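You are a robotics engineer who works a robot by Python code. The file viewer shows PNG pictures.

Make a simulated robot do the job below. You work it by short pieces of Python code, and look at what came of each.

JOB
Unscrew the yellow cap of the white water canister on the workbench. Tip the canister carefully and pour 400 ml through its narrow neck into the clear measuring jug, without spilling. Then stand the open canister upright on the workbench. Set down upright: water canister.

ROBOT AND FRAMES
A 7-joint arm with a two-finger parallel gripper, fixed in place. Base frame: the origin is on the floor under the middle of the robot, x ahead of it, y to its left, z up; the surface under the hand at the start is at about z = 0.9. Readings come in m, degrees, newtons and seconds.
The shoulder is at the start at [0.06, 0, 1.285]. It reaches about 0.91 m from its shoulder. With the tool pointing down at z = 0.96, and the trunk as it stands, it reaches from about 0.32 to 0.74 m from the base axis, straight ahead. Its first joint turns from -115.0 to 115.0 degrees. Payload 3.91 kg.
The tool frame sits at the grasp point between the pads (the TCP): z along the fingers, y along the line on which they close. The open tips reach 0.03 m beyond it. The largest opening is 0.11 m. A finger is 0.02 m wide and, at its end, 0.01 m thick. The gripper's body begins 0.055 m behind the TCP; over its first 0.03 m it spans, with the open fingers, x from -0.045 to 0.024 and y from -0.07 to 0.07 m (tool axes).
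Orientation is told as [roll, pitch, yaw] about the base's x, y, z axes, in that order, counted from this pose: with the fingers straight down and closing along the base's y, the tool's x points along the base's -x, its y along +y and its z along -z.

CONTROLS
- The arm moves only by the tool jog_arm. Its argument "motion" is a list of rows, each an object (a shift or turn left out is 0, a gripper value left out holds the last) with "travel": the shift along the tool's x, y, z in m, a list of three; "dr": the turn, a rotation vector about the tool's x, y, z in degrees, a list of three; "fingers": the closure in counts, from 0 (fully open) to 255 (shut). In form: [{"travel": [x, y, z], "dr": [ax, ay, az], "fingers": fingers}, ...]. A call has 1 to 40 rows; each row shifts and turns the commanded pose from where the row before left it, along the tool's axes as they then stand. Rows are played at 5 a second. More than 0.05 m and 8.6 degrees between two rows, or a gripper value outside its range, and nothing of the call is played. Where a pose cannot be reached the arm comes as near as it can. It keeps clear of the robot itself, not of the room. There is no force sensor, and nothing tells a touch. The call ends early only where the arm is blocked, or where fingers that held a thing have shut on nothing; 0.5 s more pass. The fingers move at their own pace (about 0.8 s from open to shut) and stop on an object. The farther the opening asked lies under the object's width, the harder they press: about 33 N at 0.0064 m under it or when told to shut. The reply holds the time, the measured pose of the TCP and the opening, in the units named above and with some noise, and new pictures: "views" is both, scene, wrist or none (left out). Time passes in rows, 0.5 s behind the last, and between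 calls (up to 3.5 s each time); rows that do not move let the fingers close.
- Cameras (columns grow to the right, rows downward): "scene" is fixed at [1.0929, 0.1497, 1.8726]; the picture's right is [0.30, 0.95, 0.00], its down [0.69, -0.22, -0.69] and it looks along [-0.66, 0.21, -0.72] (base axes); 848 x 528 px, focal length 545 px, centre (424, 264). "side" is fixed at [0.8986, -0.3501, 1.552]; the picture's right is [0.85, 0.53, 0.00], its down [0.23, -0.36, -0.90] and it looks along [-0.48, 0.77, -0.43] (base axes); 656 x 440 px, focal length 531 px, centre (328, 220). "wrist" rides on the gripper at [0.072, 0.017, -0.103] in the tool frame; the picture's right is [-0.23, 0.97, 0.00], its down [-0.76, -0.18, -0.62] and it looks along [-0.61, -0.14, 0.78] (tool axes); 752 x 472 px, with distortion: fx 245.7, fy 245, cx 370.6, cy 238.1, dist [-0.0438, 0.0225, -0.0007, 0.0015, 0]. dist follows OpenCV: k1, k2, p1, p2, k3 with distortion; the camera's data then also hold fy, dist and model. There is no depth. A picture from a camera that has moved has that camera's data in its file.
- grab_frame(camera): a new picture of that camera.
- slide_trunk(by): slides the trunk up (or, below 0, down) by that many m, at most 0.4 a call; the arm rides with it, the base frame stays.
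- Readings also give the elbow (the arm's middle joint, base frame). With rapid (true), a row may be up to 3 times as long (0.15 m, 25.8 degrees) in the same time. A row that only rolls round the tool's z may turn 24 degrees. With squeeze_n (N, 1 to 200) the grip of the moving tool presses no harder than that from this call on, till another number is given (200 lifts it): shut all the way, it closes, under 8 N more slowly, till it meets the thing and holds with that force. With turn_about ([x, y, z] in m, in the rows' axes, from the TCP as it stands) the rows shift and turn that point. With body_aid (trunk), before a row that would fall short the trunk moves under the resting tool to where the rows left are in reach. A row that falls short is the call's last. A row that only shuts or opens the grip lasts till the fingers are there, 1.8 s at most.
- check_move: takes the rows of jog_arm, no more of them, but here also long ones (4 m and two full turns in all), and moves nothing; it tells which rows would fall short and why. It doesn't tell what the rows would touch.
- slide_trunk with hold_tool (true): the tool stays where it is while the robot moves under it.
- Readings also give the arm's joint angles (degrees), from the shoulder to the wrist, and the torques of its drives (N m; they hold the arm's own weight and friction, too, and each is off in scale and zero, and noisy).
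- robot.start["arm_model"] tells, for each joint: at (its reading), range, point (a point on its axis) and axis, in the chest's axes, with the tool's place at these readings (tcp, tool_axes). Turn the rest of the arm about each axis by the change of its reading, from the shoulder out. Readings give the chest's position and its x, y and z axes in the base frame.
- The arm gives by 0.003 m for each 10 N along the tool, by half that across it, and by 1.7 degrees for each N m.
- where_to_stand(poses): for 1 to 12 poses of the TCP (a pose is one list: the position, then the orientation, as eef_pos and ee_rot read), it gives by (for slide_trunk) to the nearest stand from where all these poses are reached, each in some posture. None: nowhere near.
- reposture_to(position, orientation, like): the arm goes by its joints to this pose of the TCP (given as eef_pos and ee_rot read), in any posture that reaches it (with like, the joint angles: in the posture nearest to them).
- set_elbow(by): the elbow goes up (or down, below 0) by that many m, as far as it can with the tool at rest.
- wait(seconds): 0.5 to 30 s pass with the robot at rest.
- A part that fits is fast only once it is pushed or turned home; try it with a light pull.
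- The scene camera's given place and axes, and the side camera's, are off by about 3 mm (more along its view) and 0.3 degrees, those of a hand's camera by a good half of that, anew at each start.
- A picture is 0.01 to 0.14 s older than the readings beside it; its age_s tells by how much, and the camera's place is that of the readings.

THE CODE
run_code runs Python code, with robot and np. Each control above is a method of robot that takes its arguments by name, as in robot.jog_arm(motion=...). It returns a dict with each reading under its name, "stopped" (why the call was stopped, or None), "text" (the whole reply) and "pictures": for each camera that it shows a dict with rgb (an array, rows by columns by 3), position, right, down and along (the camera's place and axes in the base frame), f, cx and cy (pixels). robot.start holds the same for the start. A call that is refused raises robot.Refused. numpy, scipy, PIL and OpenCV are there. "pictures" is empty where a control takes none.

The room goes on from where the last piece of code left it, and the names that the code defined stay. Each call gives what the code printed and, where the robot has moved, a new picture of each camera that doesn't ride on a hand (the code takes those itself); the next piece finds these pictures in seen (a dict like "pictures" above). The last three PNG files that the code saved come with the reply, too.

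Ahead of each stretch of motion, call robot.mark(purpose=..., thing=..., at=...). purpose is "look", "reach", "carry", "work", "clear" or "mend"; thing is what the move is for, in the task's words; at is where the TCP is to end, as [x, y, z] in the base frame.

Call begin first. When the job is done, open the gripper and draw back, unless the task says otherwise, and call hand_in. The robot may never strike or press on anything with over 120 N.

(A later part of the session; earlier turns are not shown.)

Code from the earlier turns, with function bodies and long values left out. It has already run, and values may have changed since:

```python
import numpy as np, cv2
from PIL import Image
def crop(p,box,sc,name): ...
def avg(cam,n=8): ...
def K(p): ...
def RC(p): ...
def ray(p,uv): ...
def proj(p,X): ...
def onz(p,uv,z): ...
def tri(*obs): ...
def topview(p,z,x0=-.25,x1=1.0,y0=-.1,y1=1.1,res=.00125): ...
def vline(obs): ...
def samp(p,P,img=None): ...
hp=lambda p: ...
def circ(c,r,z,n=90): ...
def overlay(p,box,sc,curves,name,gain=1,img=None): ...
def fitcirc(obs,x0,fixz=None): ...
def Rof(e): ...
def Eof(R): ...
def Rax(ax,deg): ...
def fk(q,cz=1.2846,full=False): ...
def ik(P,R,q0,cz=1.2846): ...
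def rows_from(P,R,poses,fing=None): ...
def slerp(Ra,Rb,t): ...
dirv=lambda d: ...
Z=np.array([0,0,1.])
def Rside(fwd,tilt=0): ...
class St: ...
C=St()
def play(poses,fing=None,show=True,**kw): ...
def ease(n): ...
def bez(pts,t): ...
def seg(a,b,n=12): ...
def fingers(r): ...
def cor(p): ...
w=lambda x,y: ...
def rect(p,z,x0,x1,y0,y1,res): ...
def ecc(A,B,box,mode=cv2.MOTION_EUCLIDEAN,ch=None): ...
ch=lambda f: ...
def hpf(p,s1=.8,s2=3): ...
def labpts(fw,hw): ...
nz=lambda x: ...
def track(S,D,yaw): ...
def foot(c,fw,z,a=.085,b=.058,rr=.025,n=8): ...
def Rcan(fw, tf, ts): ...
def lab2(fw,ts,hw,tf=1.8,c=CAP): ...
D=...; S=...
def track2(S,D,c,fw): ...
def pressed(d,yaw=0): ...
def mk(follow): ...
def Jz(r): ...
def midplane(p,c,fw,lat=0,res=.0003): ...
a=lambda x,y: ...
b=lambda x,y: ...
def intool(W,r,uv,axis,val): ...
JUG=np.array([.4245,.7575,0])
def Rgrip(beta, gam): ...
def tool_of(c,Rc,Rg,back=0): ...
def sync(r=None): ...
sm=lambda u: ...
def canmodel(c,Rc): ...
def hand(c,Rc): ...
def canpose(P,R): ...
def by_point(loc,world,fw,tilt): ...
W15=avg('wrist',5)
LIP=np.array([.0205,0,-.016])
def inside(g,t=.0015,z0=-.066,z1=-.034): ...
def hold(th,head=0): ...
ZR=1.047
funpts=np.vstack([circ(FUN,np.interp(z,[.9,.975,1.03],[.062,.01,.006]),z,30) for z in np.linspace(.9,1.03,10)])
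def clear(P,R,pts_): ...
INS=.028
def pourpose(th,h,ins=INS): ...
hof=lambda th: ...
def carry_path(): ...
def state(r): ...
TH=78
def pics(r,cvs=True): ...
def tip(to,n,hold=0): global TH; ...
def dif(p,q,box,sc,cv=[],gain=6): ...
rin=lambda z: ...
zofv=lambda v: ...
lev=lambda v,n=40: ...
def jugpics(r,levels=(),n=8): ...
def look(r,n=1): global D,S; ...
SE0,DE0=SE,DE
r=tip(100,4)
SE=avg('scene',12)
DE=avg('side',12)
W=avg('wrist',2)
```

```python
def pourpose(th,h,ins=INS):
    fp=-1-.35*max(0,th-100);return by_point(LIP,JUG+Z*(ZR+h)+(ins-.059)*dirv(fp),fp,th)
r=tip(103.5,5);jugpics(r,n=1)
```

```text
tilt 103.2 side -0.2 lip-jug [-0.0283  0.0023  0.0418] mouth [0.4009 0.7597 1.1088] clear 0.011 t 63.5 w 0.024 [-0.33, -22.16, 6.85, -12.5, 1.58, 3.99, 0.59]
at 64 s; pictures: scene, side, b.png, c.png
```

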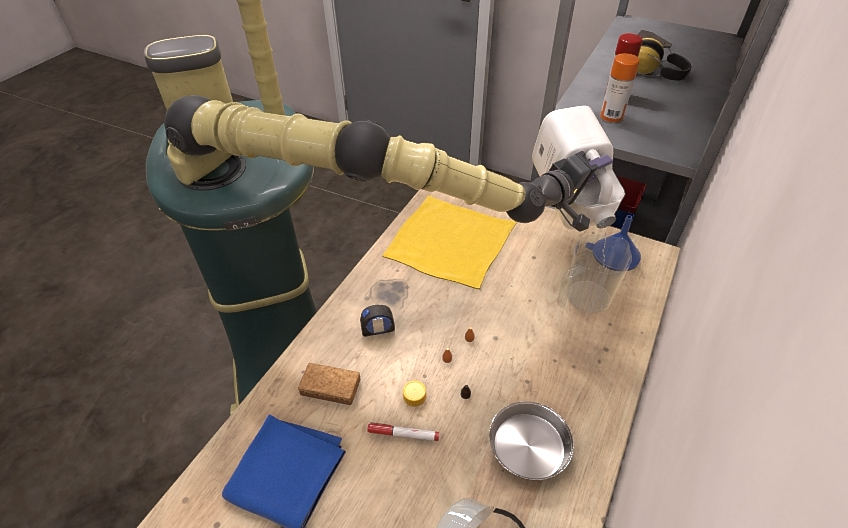

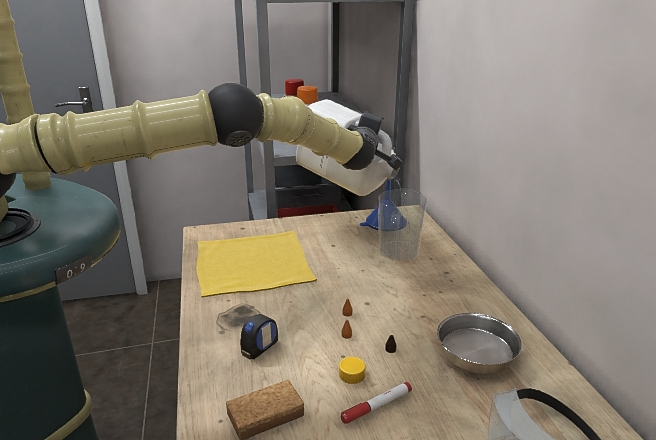

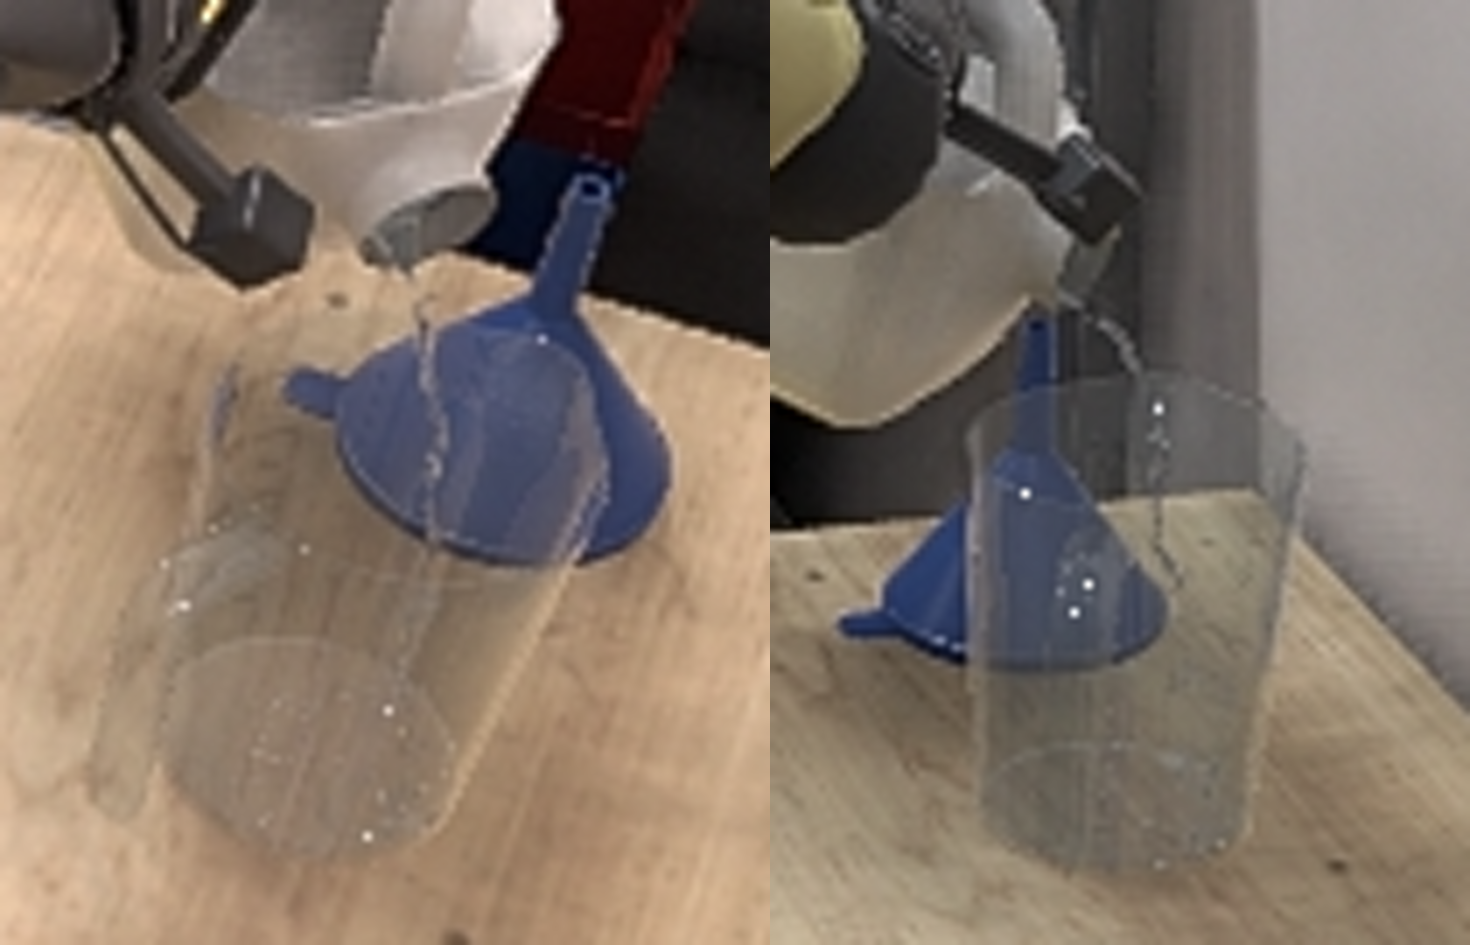

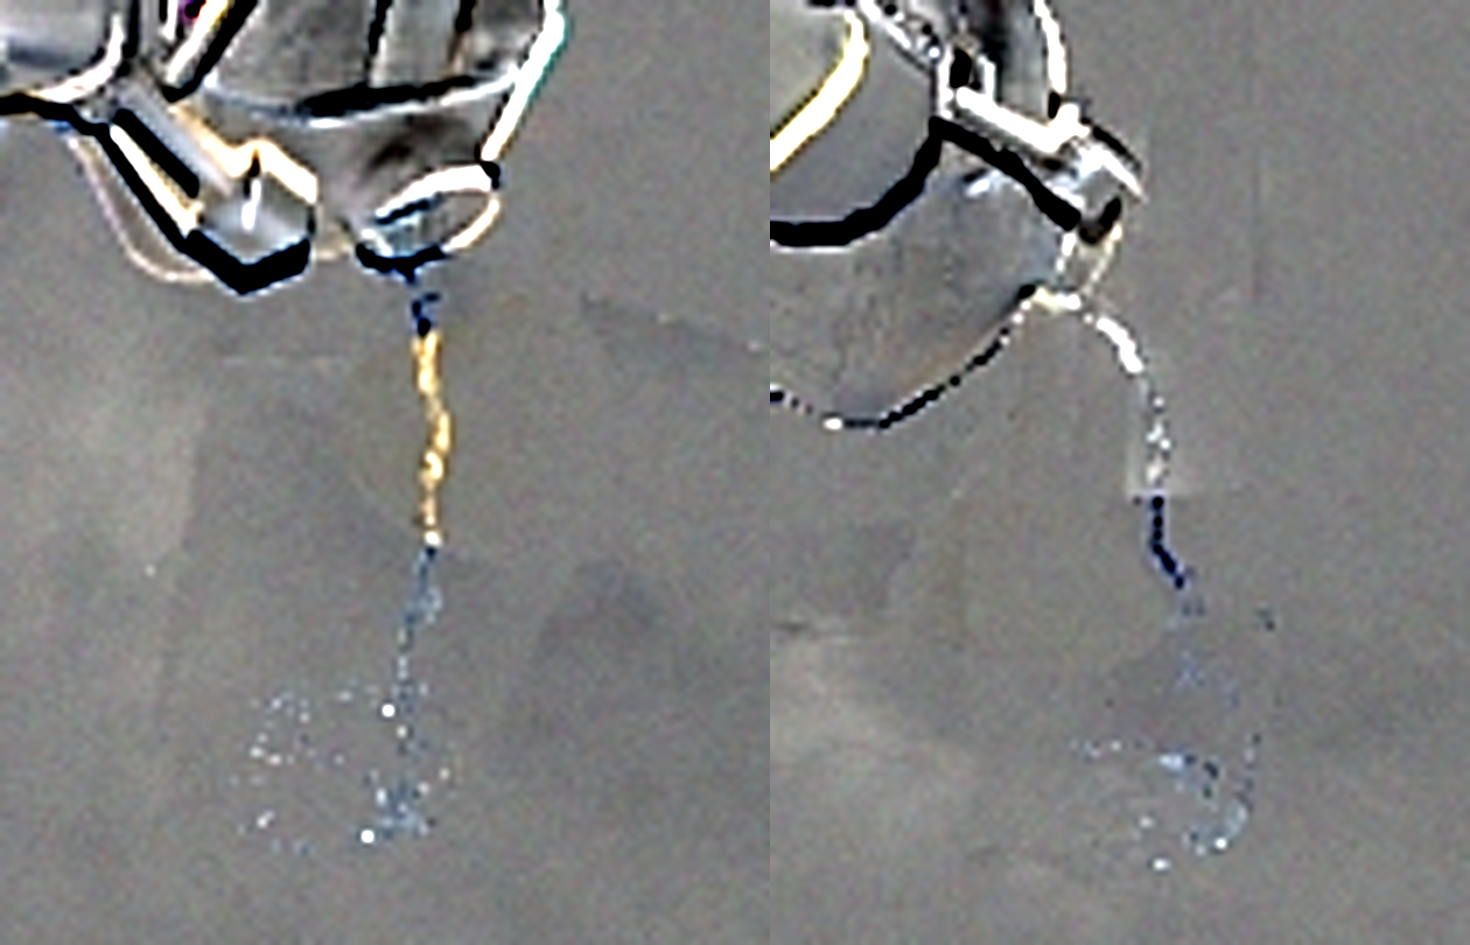

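```python
HIST=[(63.7,TH,S,D)]
def jugpics(r,levels=(),n=1):
    look(r,n);cv=[lev(v) for v in levels];HIST.append((r['t'],TH,S,D))
    Image.fromarray(np.hstack([overlay(cor(S),(555,205,645,320),9,[],None),overlay(cor(D),(365,155,440,270),9,[],None)])).save('b.png')
    Image.fromarray(np.hstack([dif(S,SE,(555,205,645,320),9,cv,4),dif(D,DE,(365,155,440,270),9,cv,4)])).save('c.png')
r=tip(104.5,10);jugpics(r,[100])
```

```text
tilt 104.4 side 0.1 lip-jug [-0.0296  0.0031  0.0397] mouth [0.3999 0.7603 1.1065] clear 0.011 t 69.9 w 0.024 [0.55, -22.68, 7.06, -11.54, 1.66, 3.75, 0.53]
at 70 s; pictures: scene, side, b.png, c.png
```

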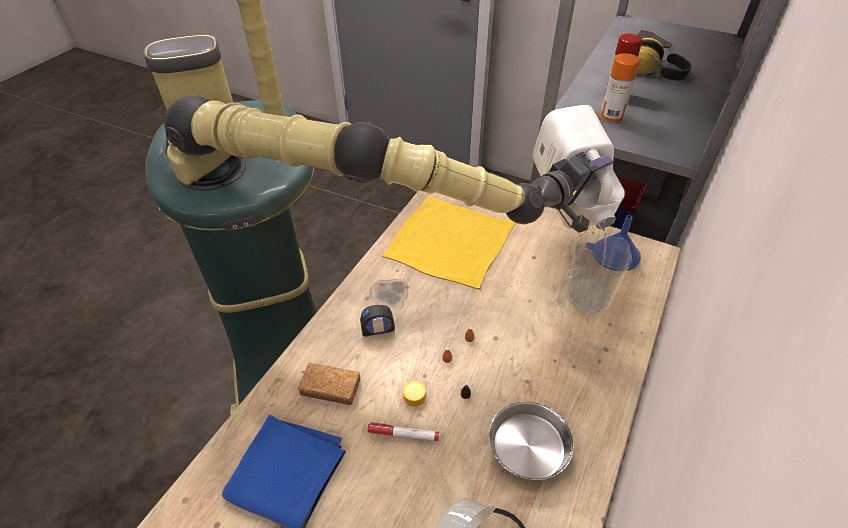

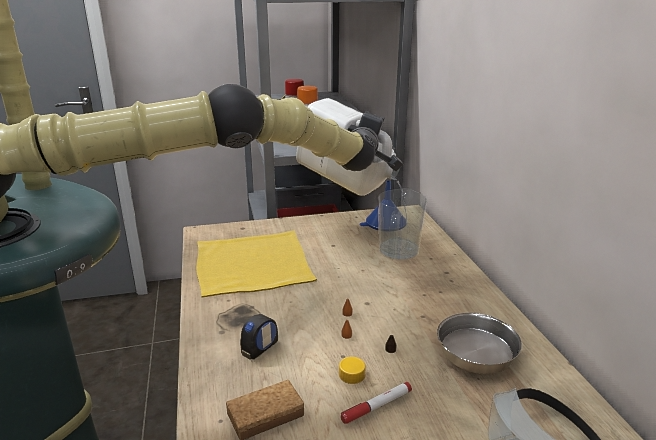

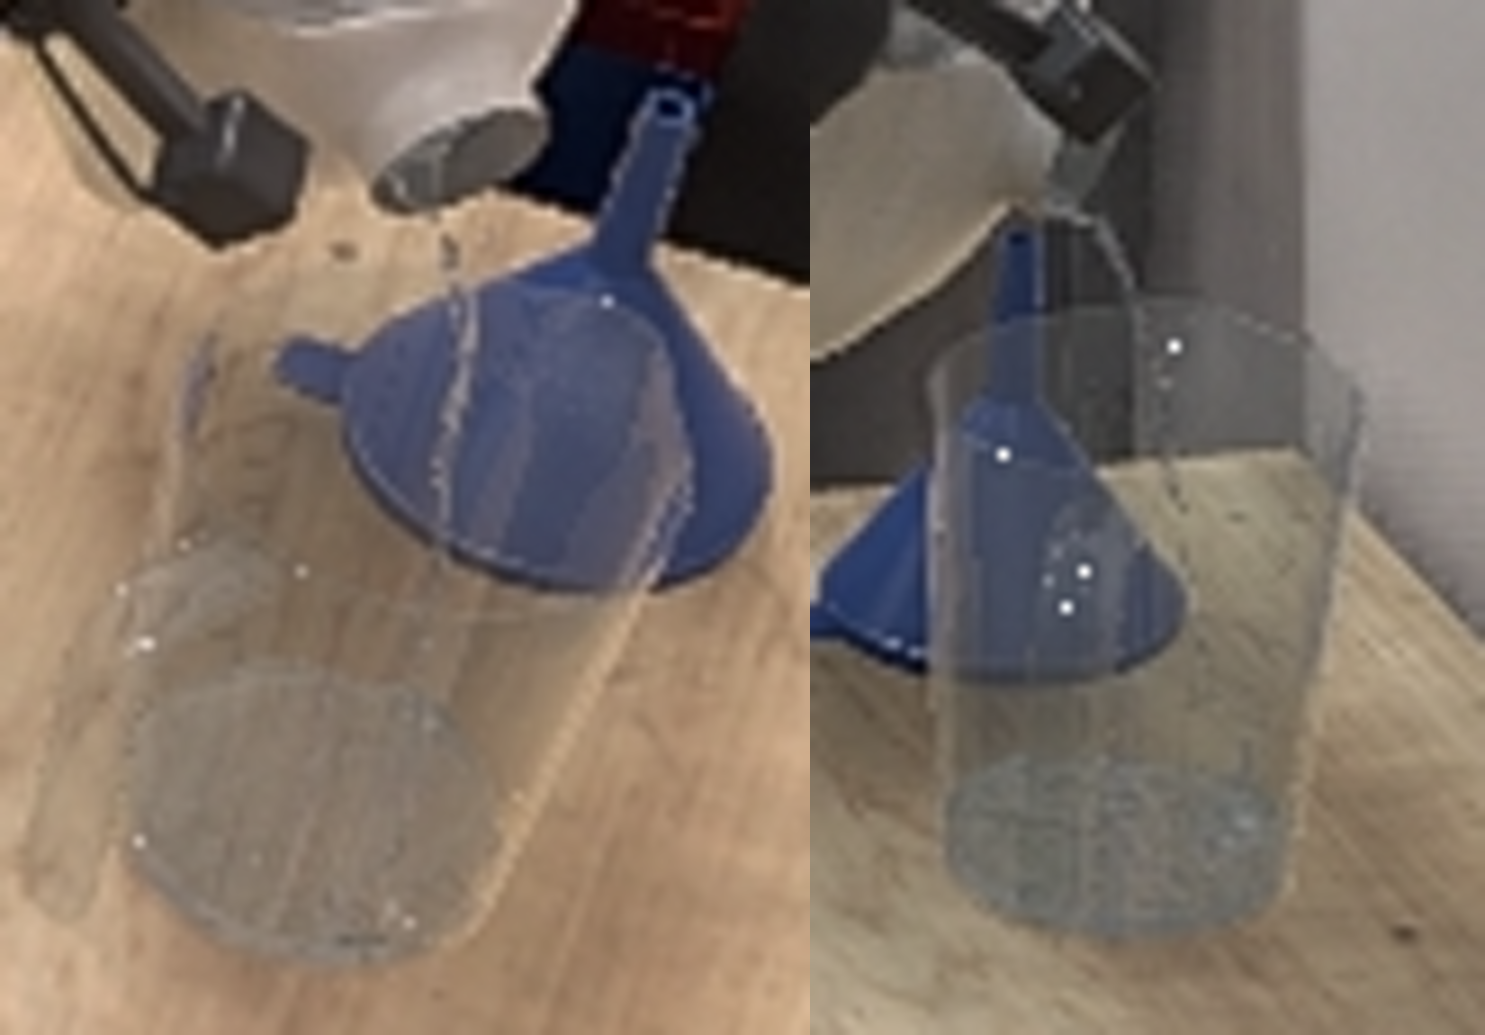

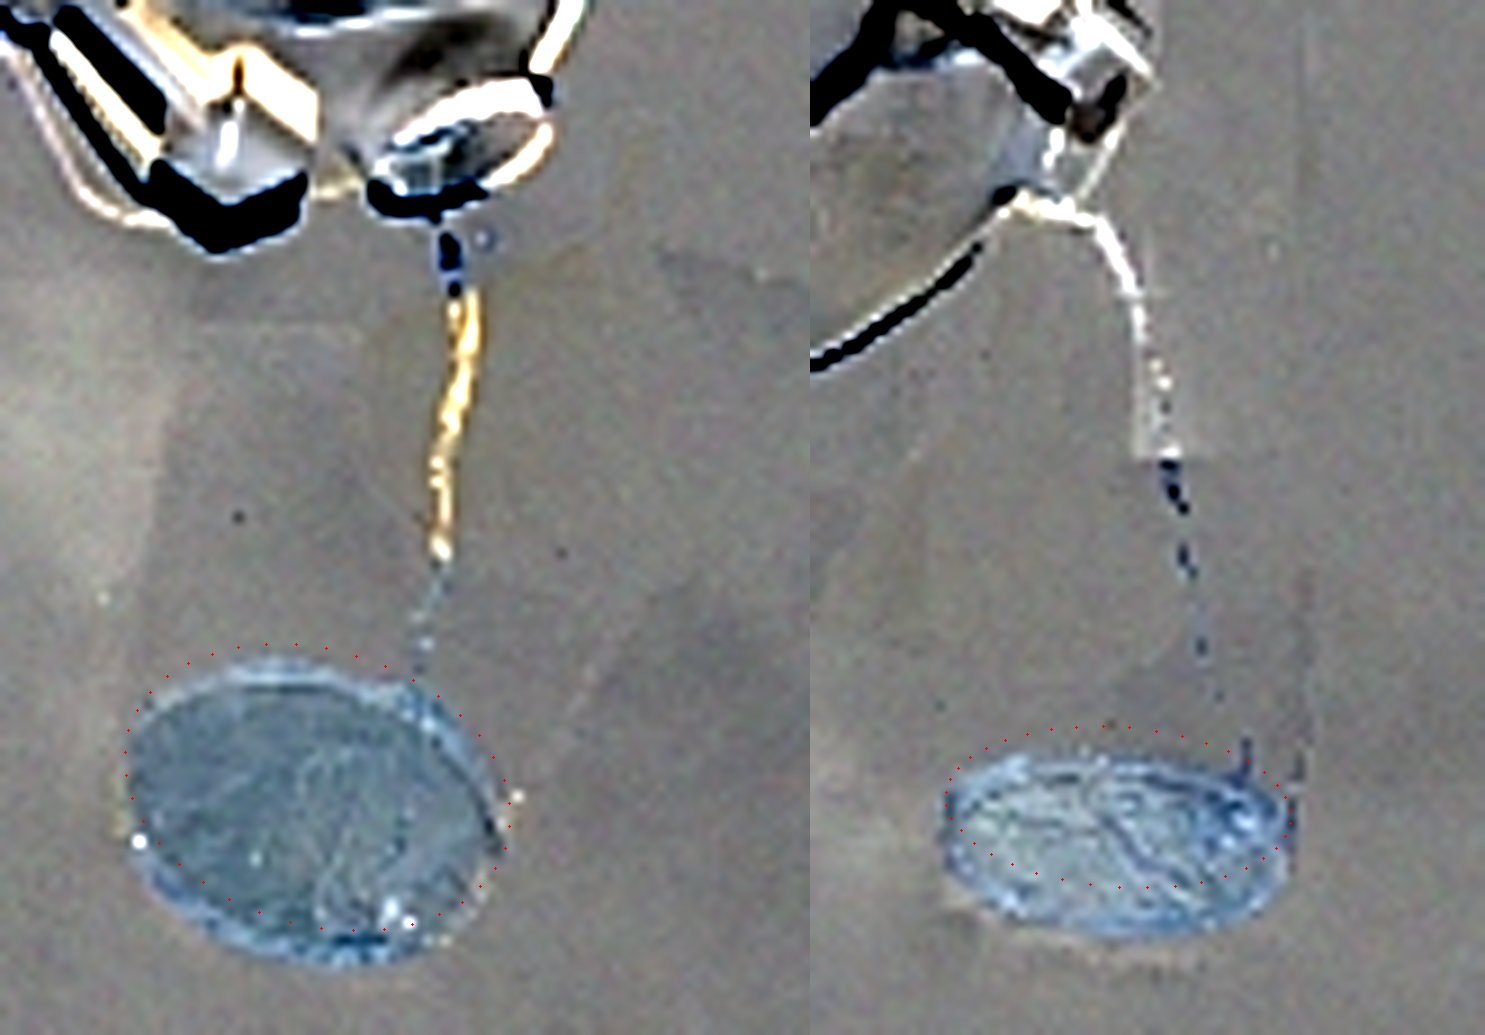

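```python
BOX={'s':(560,250,625,318),'d':(372,215,428,264)}
VS=np.arange(0,600,4.)
def masks(p,box):
    out=[]
    for v in VS:
        uv=(proj(cor(p),np.vstack([lev(0,80),lev(v,80)]))-box[:2])*8-.5
        m=np.zeros(((box[3]-box[1])*8,(box[2]-box[0])*8),np.uint8);cv2.fillConvexPoly(m,cv2.convexHull(np.int32(np.round(uv*16))),255,shift=4)
        out.append(cv2.resize(m.astype(np.float32)/255,(box[2]-box[0],box[3]-box[1]),interpolation=cv2.INTER_AREA))
    return np.array(out)
MK={'s':masks(SE,BOX['s']),'d':masks(DE,BOX['d'])}
def vol1(p,e,k):
    b=BOX[k];f=lambda q:(lambda x:np.log(x[...,2]+5)-np.log(x[...,0]+5))(q['f32'][b[1]:b[3],b[0]:b[2]])
    d=f(p)-f(e);ok=cv2.erode((f(e)<-.03).astype(np.uint8),np.ones((3,3)))>0
    d-=np.median(d[ok&(MK[k][-1]==0)]);amp=np.median(d[ok&(MK[k][0]>.9)])
    for it in range(2):
        i=np.argmin((((np.clip(d/amp,0,1)-MK[k])**2)*ok).sum((1,2)))
        band=ok&(MK[k][max(i-5,0)]>.9)&(MK[k][max(i-25,0)]<.1)
        if band.sum()>20: amp=np.median(d[band])
    return VS[i]
def vol(): return vol1(S,SE,'s'),vol1(D,DE,'d')
print(vol())
for i in range(5):
    r=tip(TH+1.0,12);look(r,1);v=vol();print(TH,v);HIST.append((r['t'],TH,S,D))
    if max(v)>200: break
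jugpics(r,[np.mean(v)]);print(vol())
```

```text
(np.float64(60.0), np.float64(56.0))
tilt 105.4 side -0.4 lip-jug [-0.0304  0.0024  0.0406] mouth [0.3996 0.7597 1.1073] clear 0.013 t 76.5 w 0.024 [0.17, -21.97, 6.89, -11.67, 1.5, 3.64, 0.5]
105.5 (np.float64(108.0), np.float64(112.0))
tilt 106.3 side -0.0 lip-jug [-0.0306  0.0029  0.0371] mouth [0.3996 0.76   1.1038] clear 0.012 t 79.8 w 0.024 [0.32, -21.95, 6.45, -11.38, 1.41, 3.7, 0.45]
106.5 (np.float64(156.0), np.float64(152.0))
tilt 107.3 side -0.2 lip-jug [-0.0304  0.0012  0.0339] mouth [0.4002 0.7584 1.1005] clear 0.011 t 82.9 w 0.024 [0.47, -21.61, 6.73, -11.07, 1.42, 3.63, 0.42]
107.5 (np.float64(196.0), np.float64(196.0))
tilt 108.6 side 0.1 lip-jug [-0.0325  0.0054  0.0339] mouth [0.3985 0.7624 1.1003] clear 0.013 t 86.2 w 0.024 [0.01, -21.15, 6.13, -11.53, 1.26, 3.57, 0.47]
108.5 (np.float64(248.0), np.float64(244.0))
(np.float64(256.0), np.float64(252.0))
at 87 s; pictures: scene, side, b.png, c.png
```

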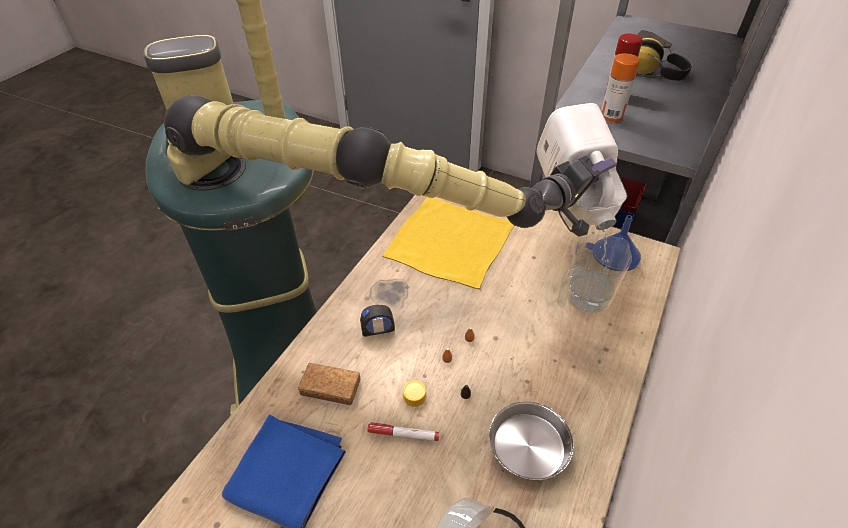

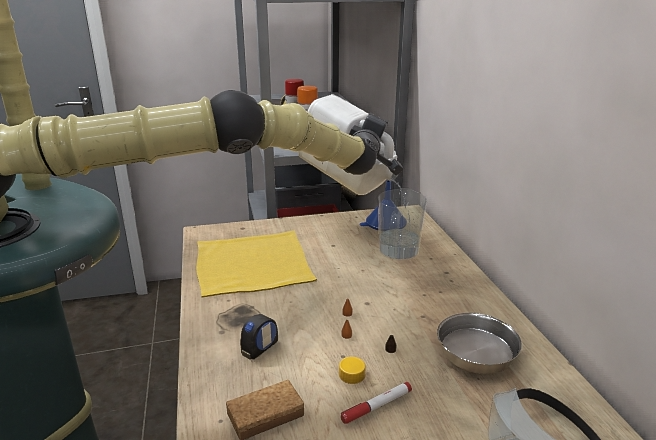

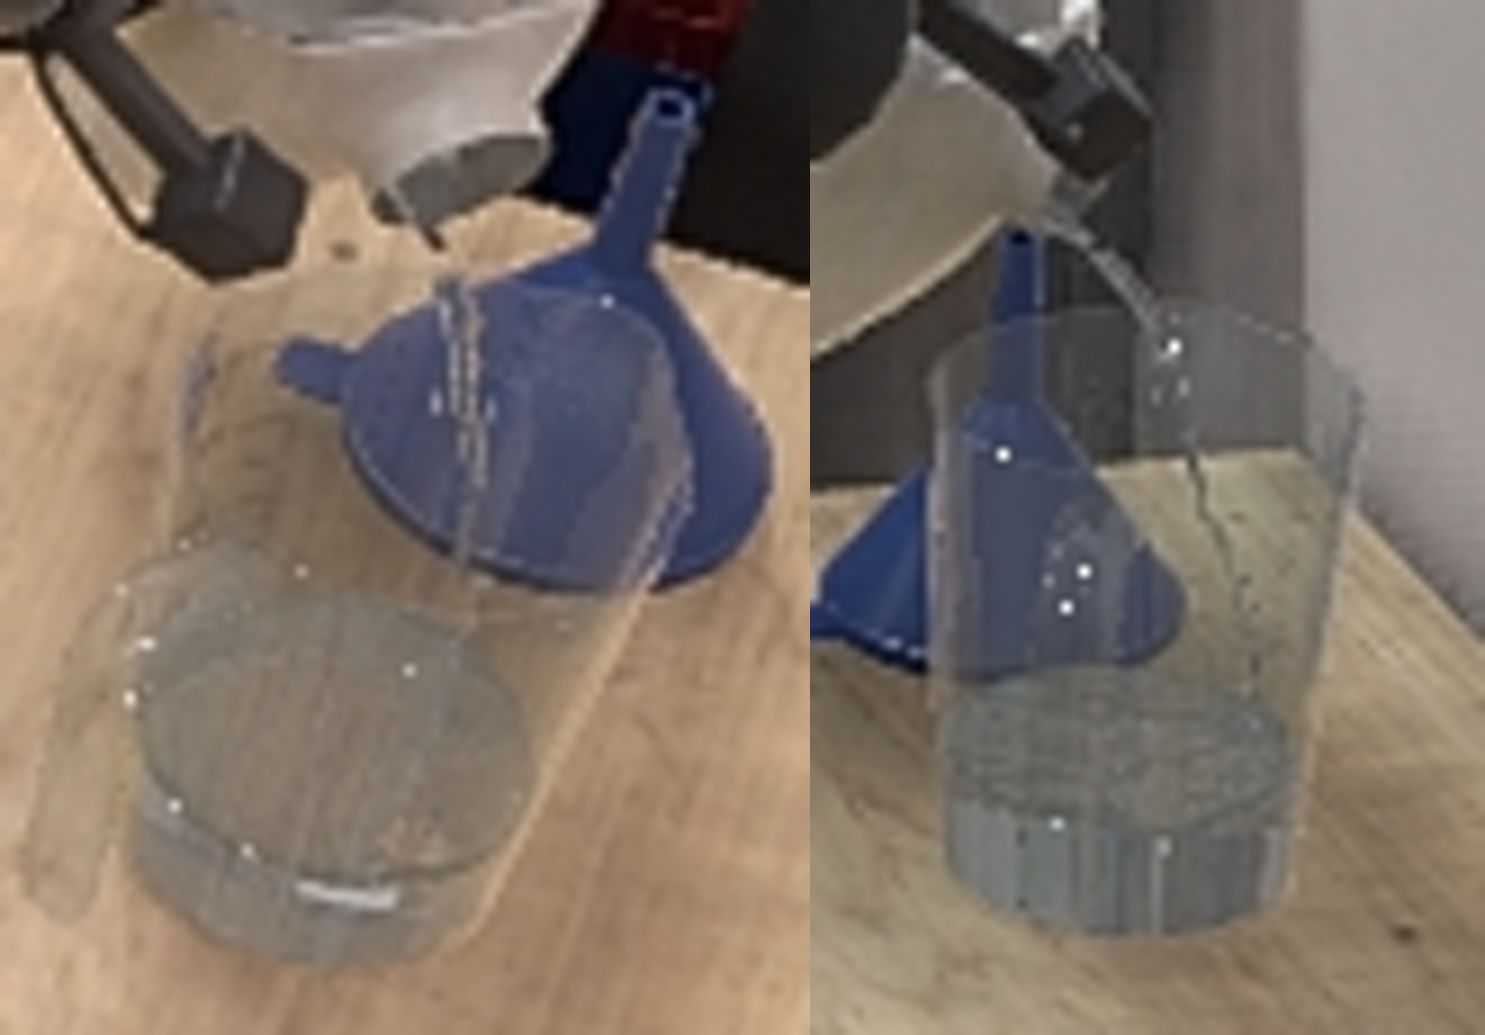

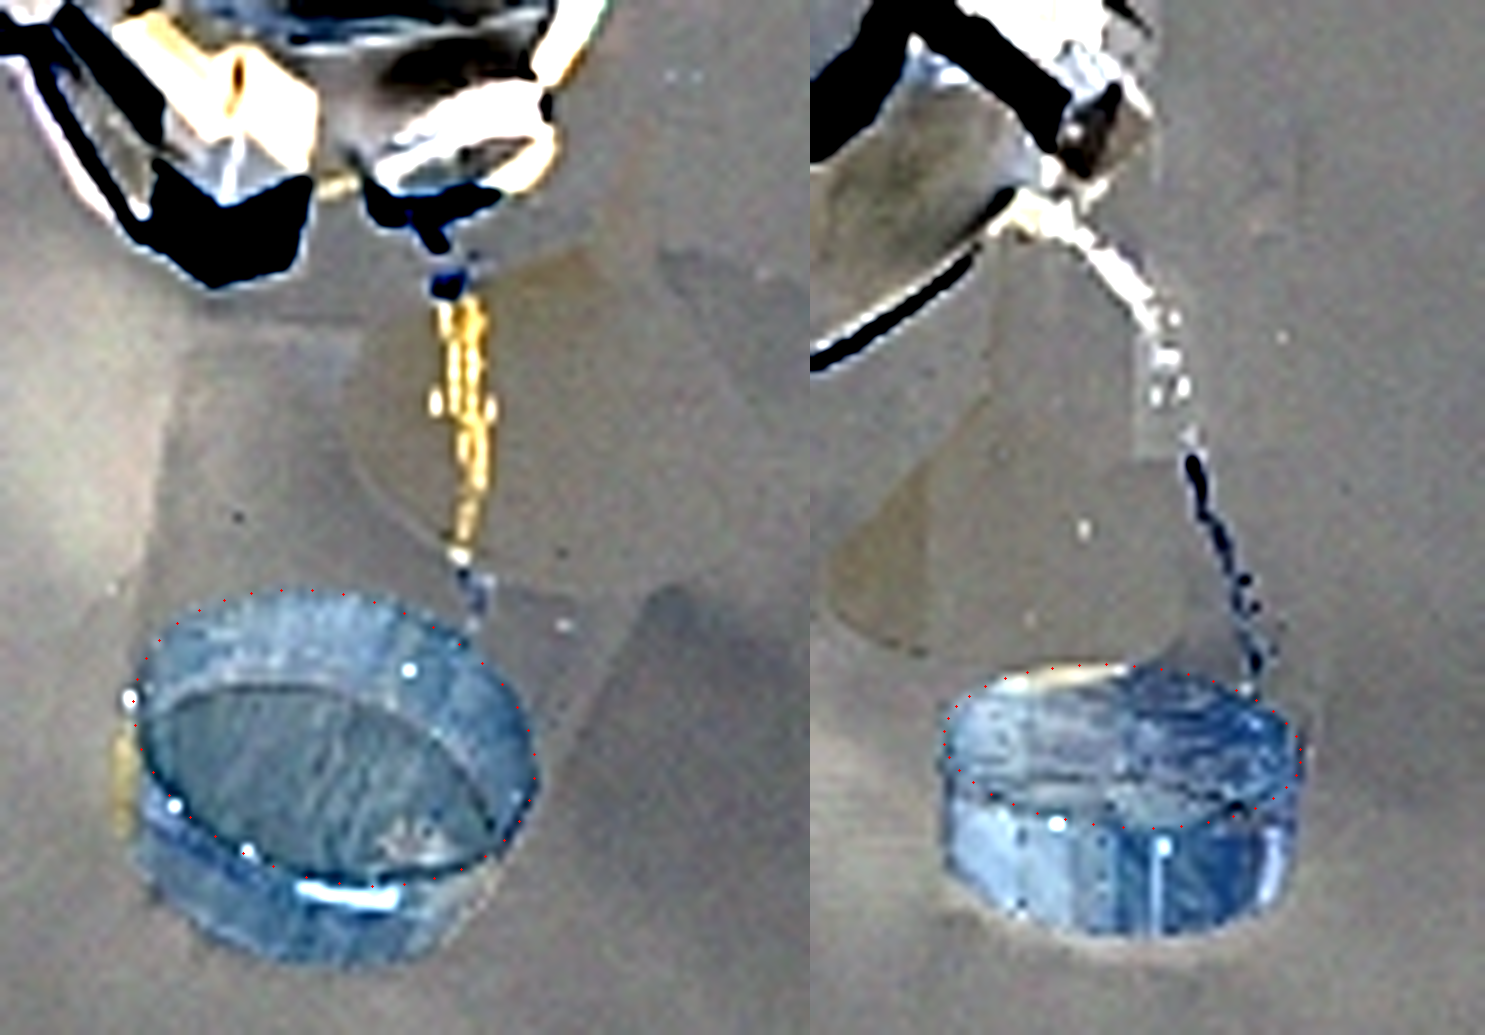

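```python
def est():
    look(r,1);a_,b_=vol();return (a_+b_)/2 if abs(a_-b_)<16 else a_,(a_,b_)
tv=[(86.4,250.)]
v,raw=est();print('now',raw)
while v<352 and TH<118:
    r=tip(TH+.6,5);v,raw=est();tv.append((r['t'],v));print(TH,raw);HIST.append((r['t'],TH,S,D))
A_=np.array(tv[-4:]);rate=np.clip(np.polyfit(A_[:,0],A_[:,1],1)[0],8,20) if len(tv)>1 else 15
n=int(max(0,round((388-v)/rate/.2)));print('rate',rate,'rows',n)
ths=[TH+.04*(i+1) for i in range(n)];t0=ths[-1] if n else TH
ths+=list(t0+(96-t0)*ease(6))
r=play([pourpose(t,hof(t)) for t in ths],show=False);TH=96;state(r)
jugpics(r,[400],n=3);print(vol())
```

```text
now (np.float64(296.0), np.float64(300.0))
tilt 109.2 side 0.3 lip-jug [-0.0307  0.0043  0.0359] mouth [0.4005 0.7612 1.1022] clear 0.014 t 92.5 w 0.024 [-0.26, -20.61, 6.26, -10.93, 1.12, 3.42, 0.4]
109.1 (np.float64(320.0), np.float64(292.0))
tilt 109.9 side -0.1 lip-jug [-0.0304  0.0042  0.0342] mouth [0.4011 0.7611 1.1005] clear 0.013 t 94.0 w 0.024 [0.3, -20.95, 6.31, -10.91, 1.14, 3.34, 0.39]
109.69999999999999 (np.float64(316.0), np.float64(312.0))
tilt 110.5 side -0.1 lip-jug [-0.0311  0.0046  0.0317] mouth [0.4005 0.7616 1.0979] clear 0.012 t 95.6 w 0.024 [-0.19, -20.9, 6.31, -10.91, 1.2, 3.31, 0.32]
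110.29999999999998 (np.float64(340.0), np.float64(336.0))
tilt 111.1 side 0.0 lip-jug [-0.0308  0.0036  0.0314] mouth [0.401  0.7605 1.0976] clear 0.012 t 97.5 w 0.024 [0.12, -21.33, 5.68, -10.5, 1.13, 3.28, 0.37]
110.89999999999998 (np.float64(356.0), np.float64(340.0))
rate 8.0752532561505 rows 20
tilt 96.1 side -0.0 lip-jug [-0.0308  0.004   0.0503] mouth [0.3959 0.7615 1.1177] clear 0.011 t 103.7 w 0.024 [0.41, -20.45, 5.7, -10.87, 1.04, 3.03, 0.39]
(np.float64(408.0), np.float64(396.0))
at 105 s; pictures: scene, side, b.png, c.png
```

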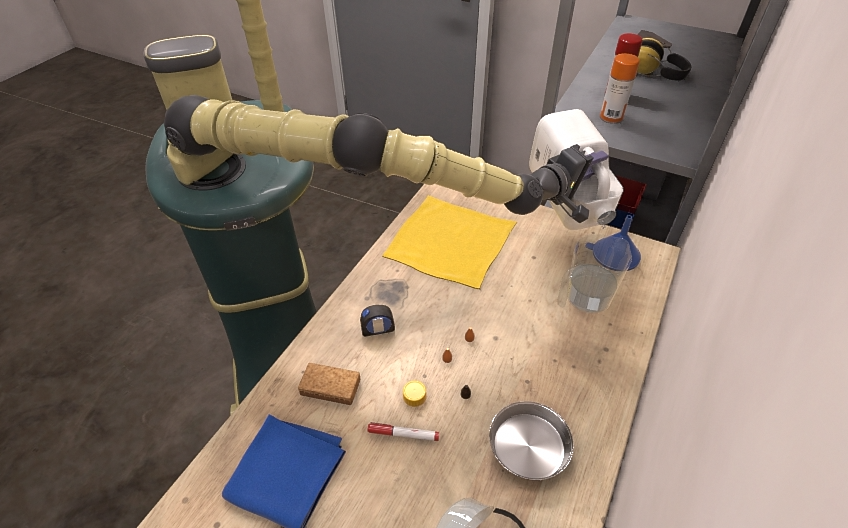

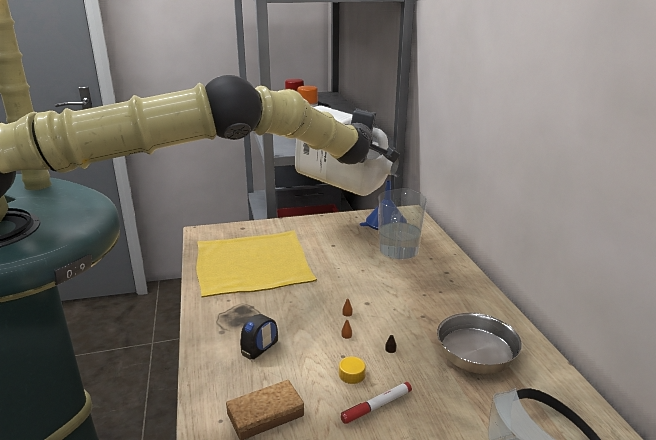

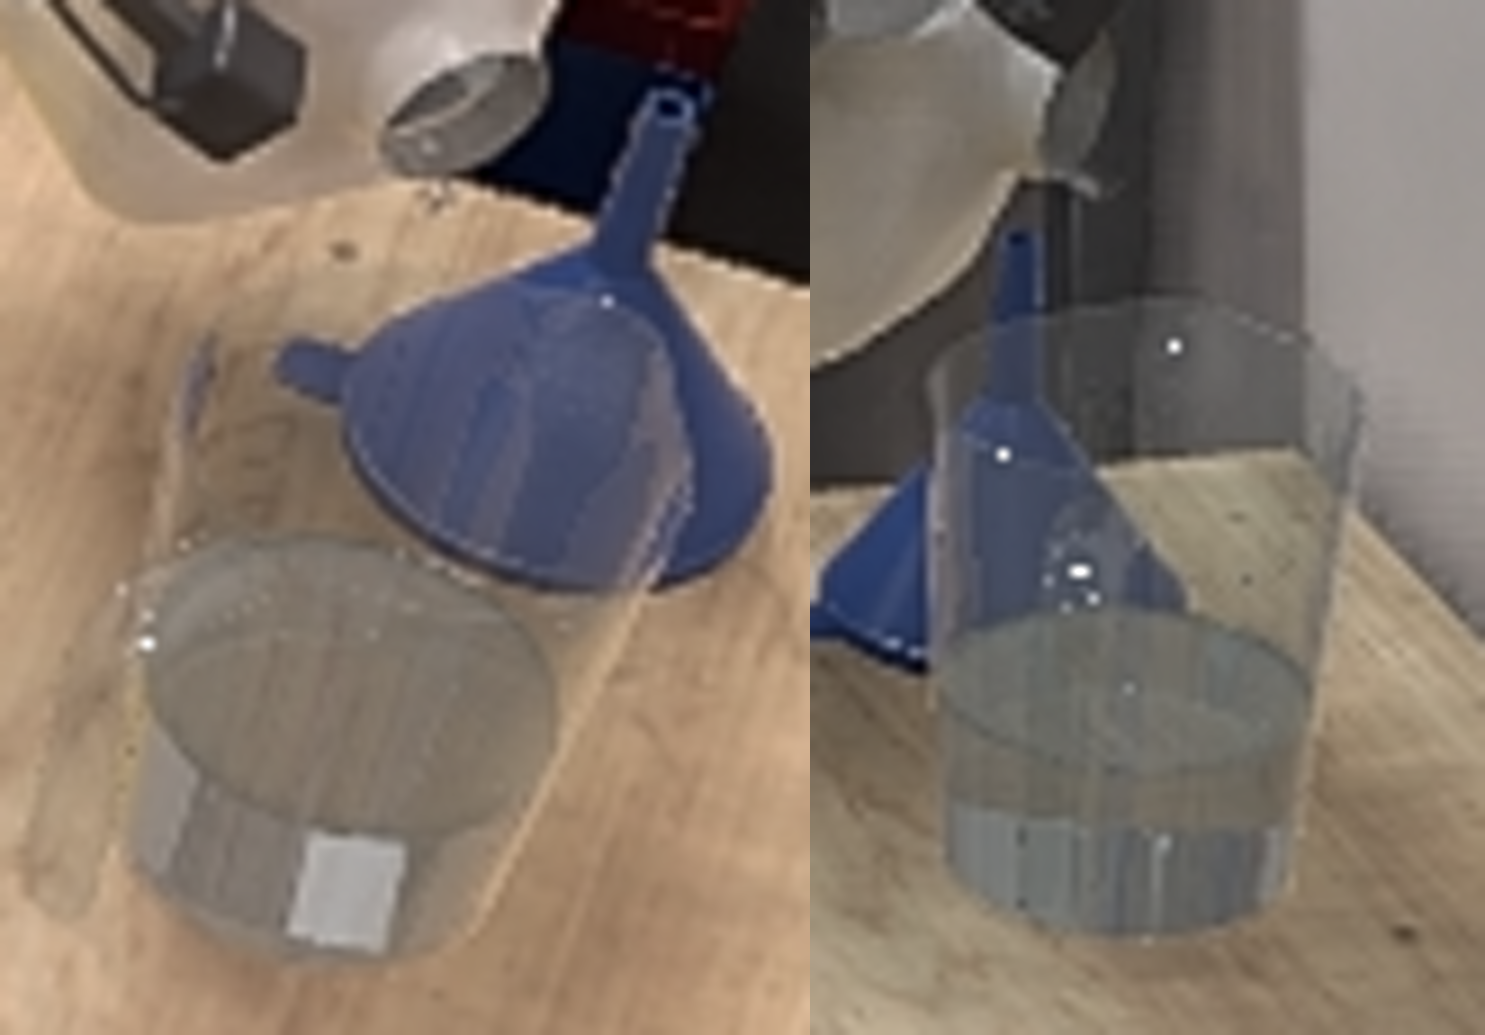

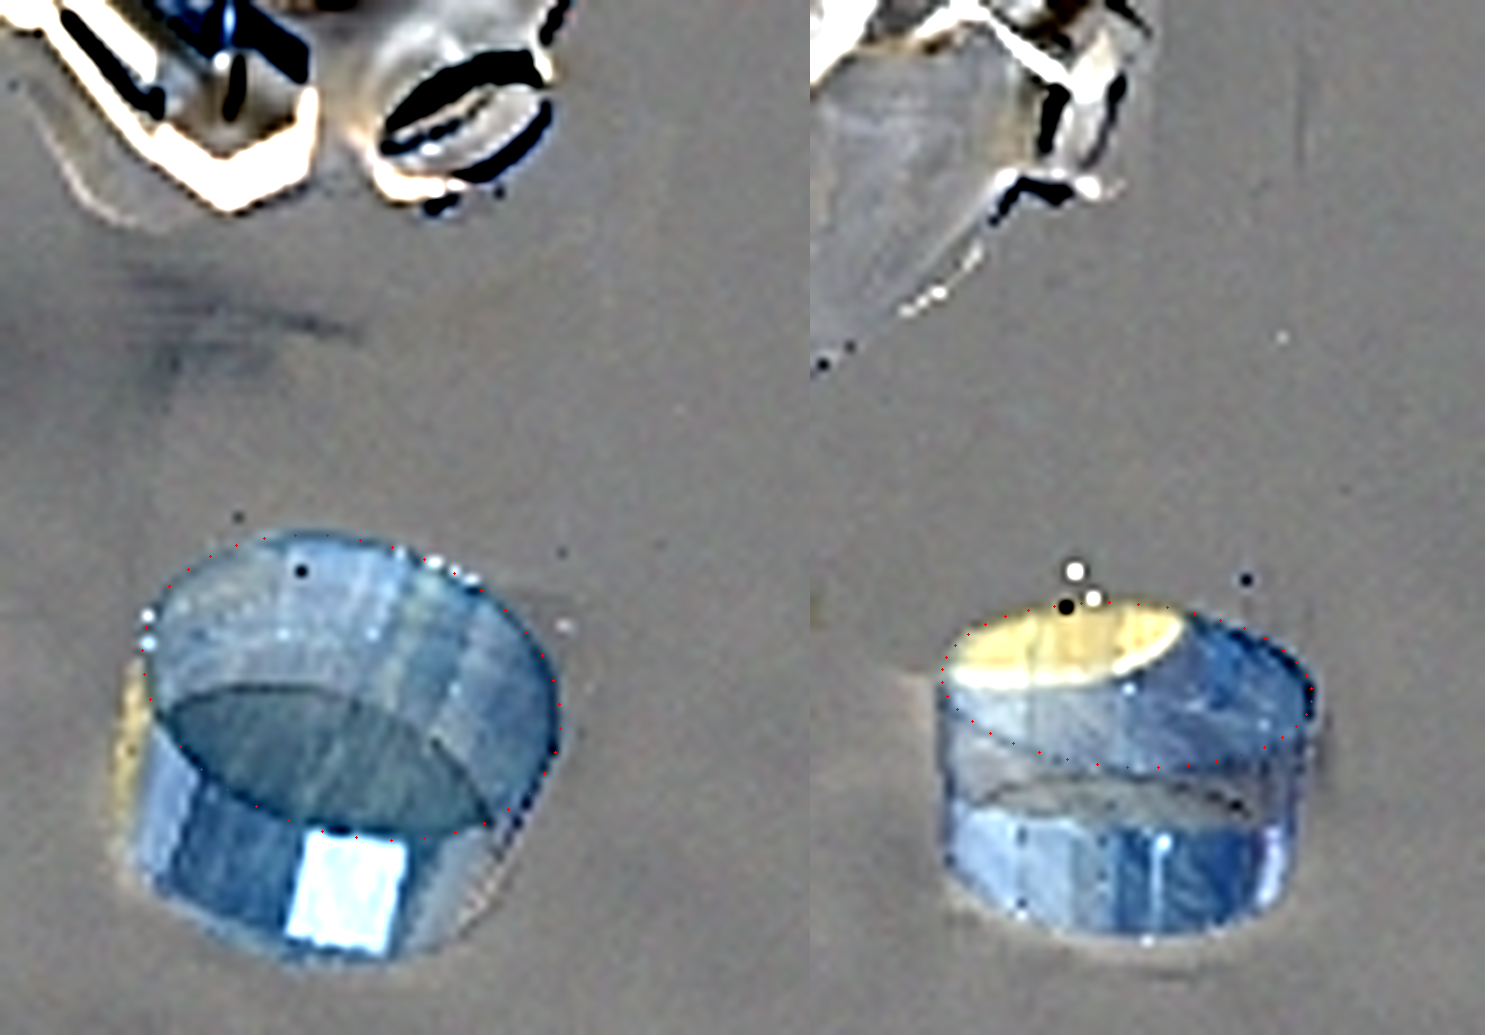

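```python
look(r,12);print(vol());S19,D19=S,D
Image.fromarray(np.hstack([overlay(cor(S),(555,205,645,320),9,[lev(400)],None),overlay(cor(D),(365,155,440,270),9,[lev(400)],None)])).save('a.png')
if 385<np.mean(vol()):
    robot.mark(purpose='work',thing='white water canister',at=pourpose(58,hof(58)+.008)[0].tolist())
    poses=[pourpose(96-38*t,hof(96-38*t)+.008*min(1,3*t)) for t in ease(12)]
    r=play(poses,show=False);TH=58;state(r);look(r,4);print(vol())
    Image.fromarray(np.hstack([overlay(cor(S),(530,150,670,330),6,[],None),overlay(cor(D),(330,100,450,280),6,[],None)])).save('b.png')
```

```text
(np.float64(408.0), np.float64(396.0))
tilt 58.5 side -0.2 lip-jug [-0.0308  0.0028  0.1153] mouth [0.383  0.7606 1.1798] clear 0.018 t 107.4 w 0.024 [0.67, -19.0, 6.96, -9.94, 0.15, 3.58, 0.15]
(np.float64(408.0), np.float64(396.0))
at 107 s; pictures: scene, side, a.png, b.png
```

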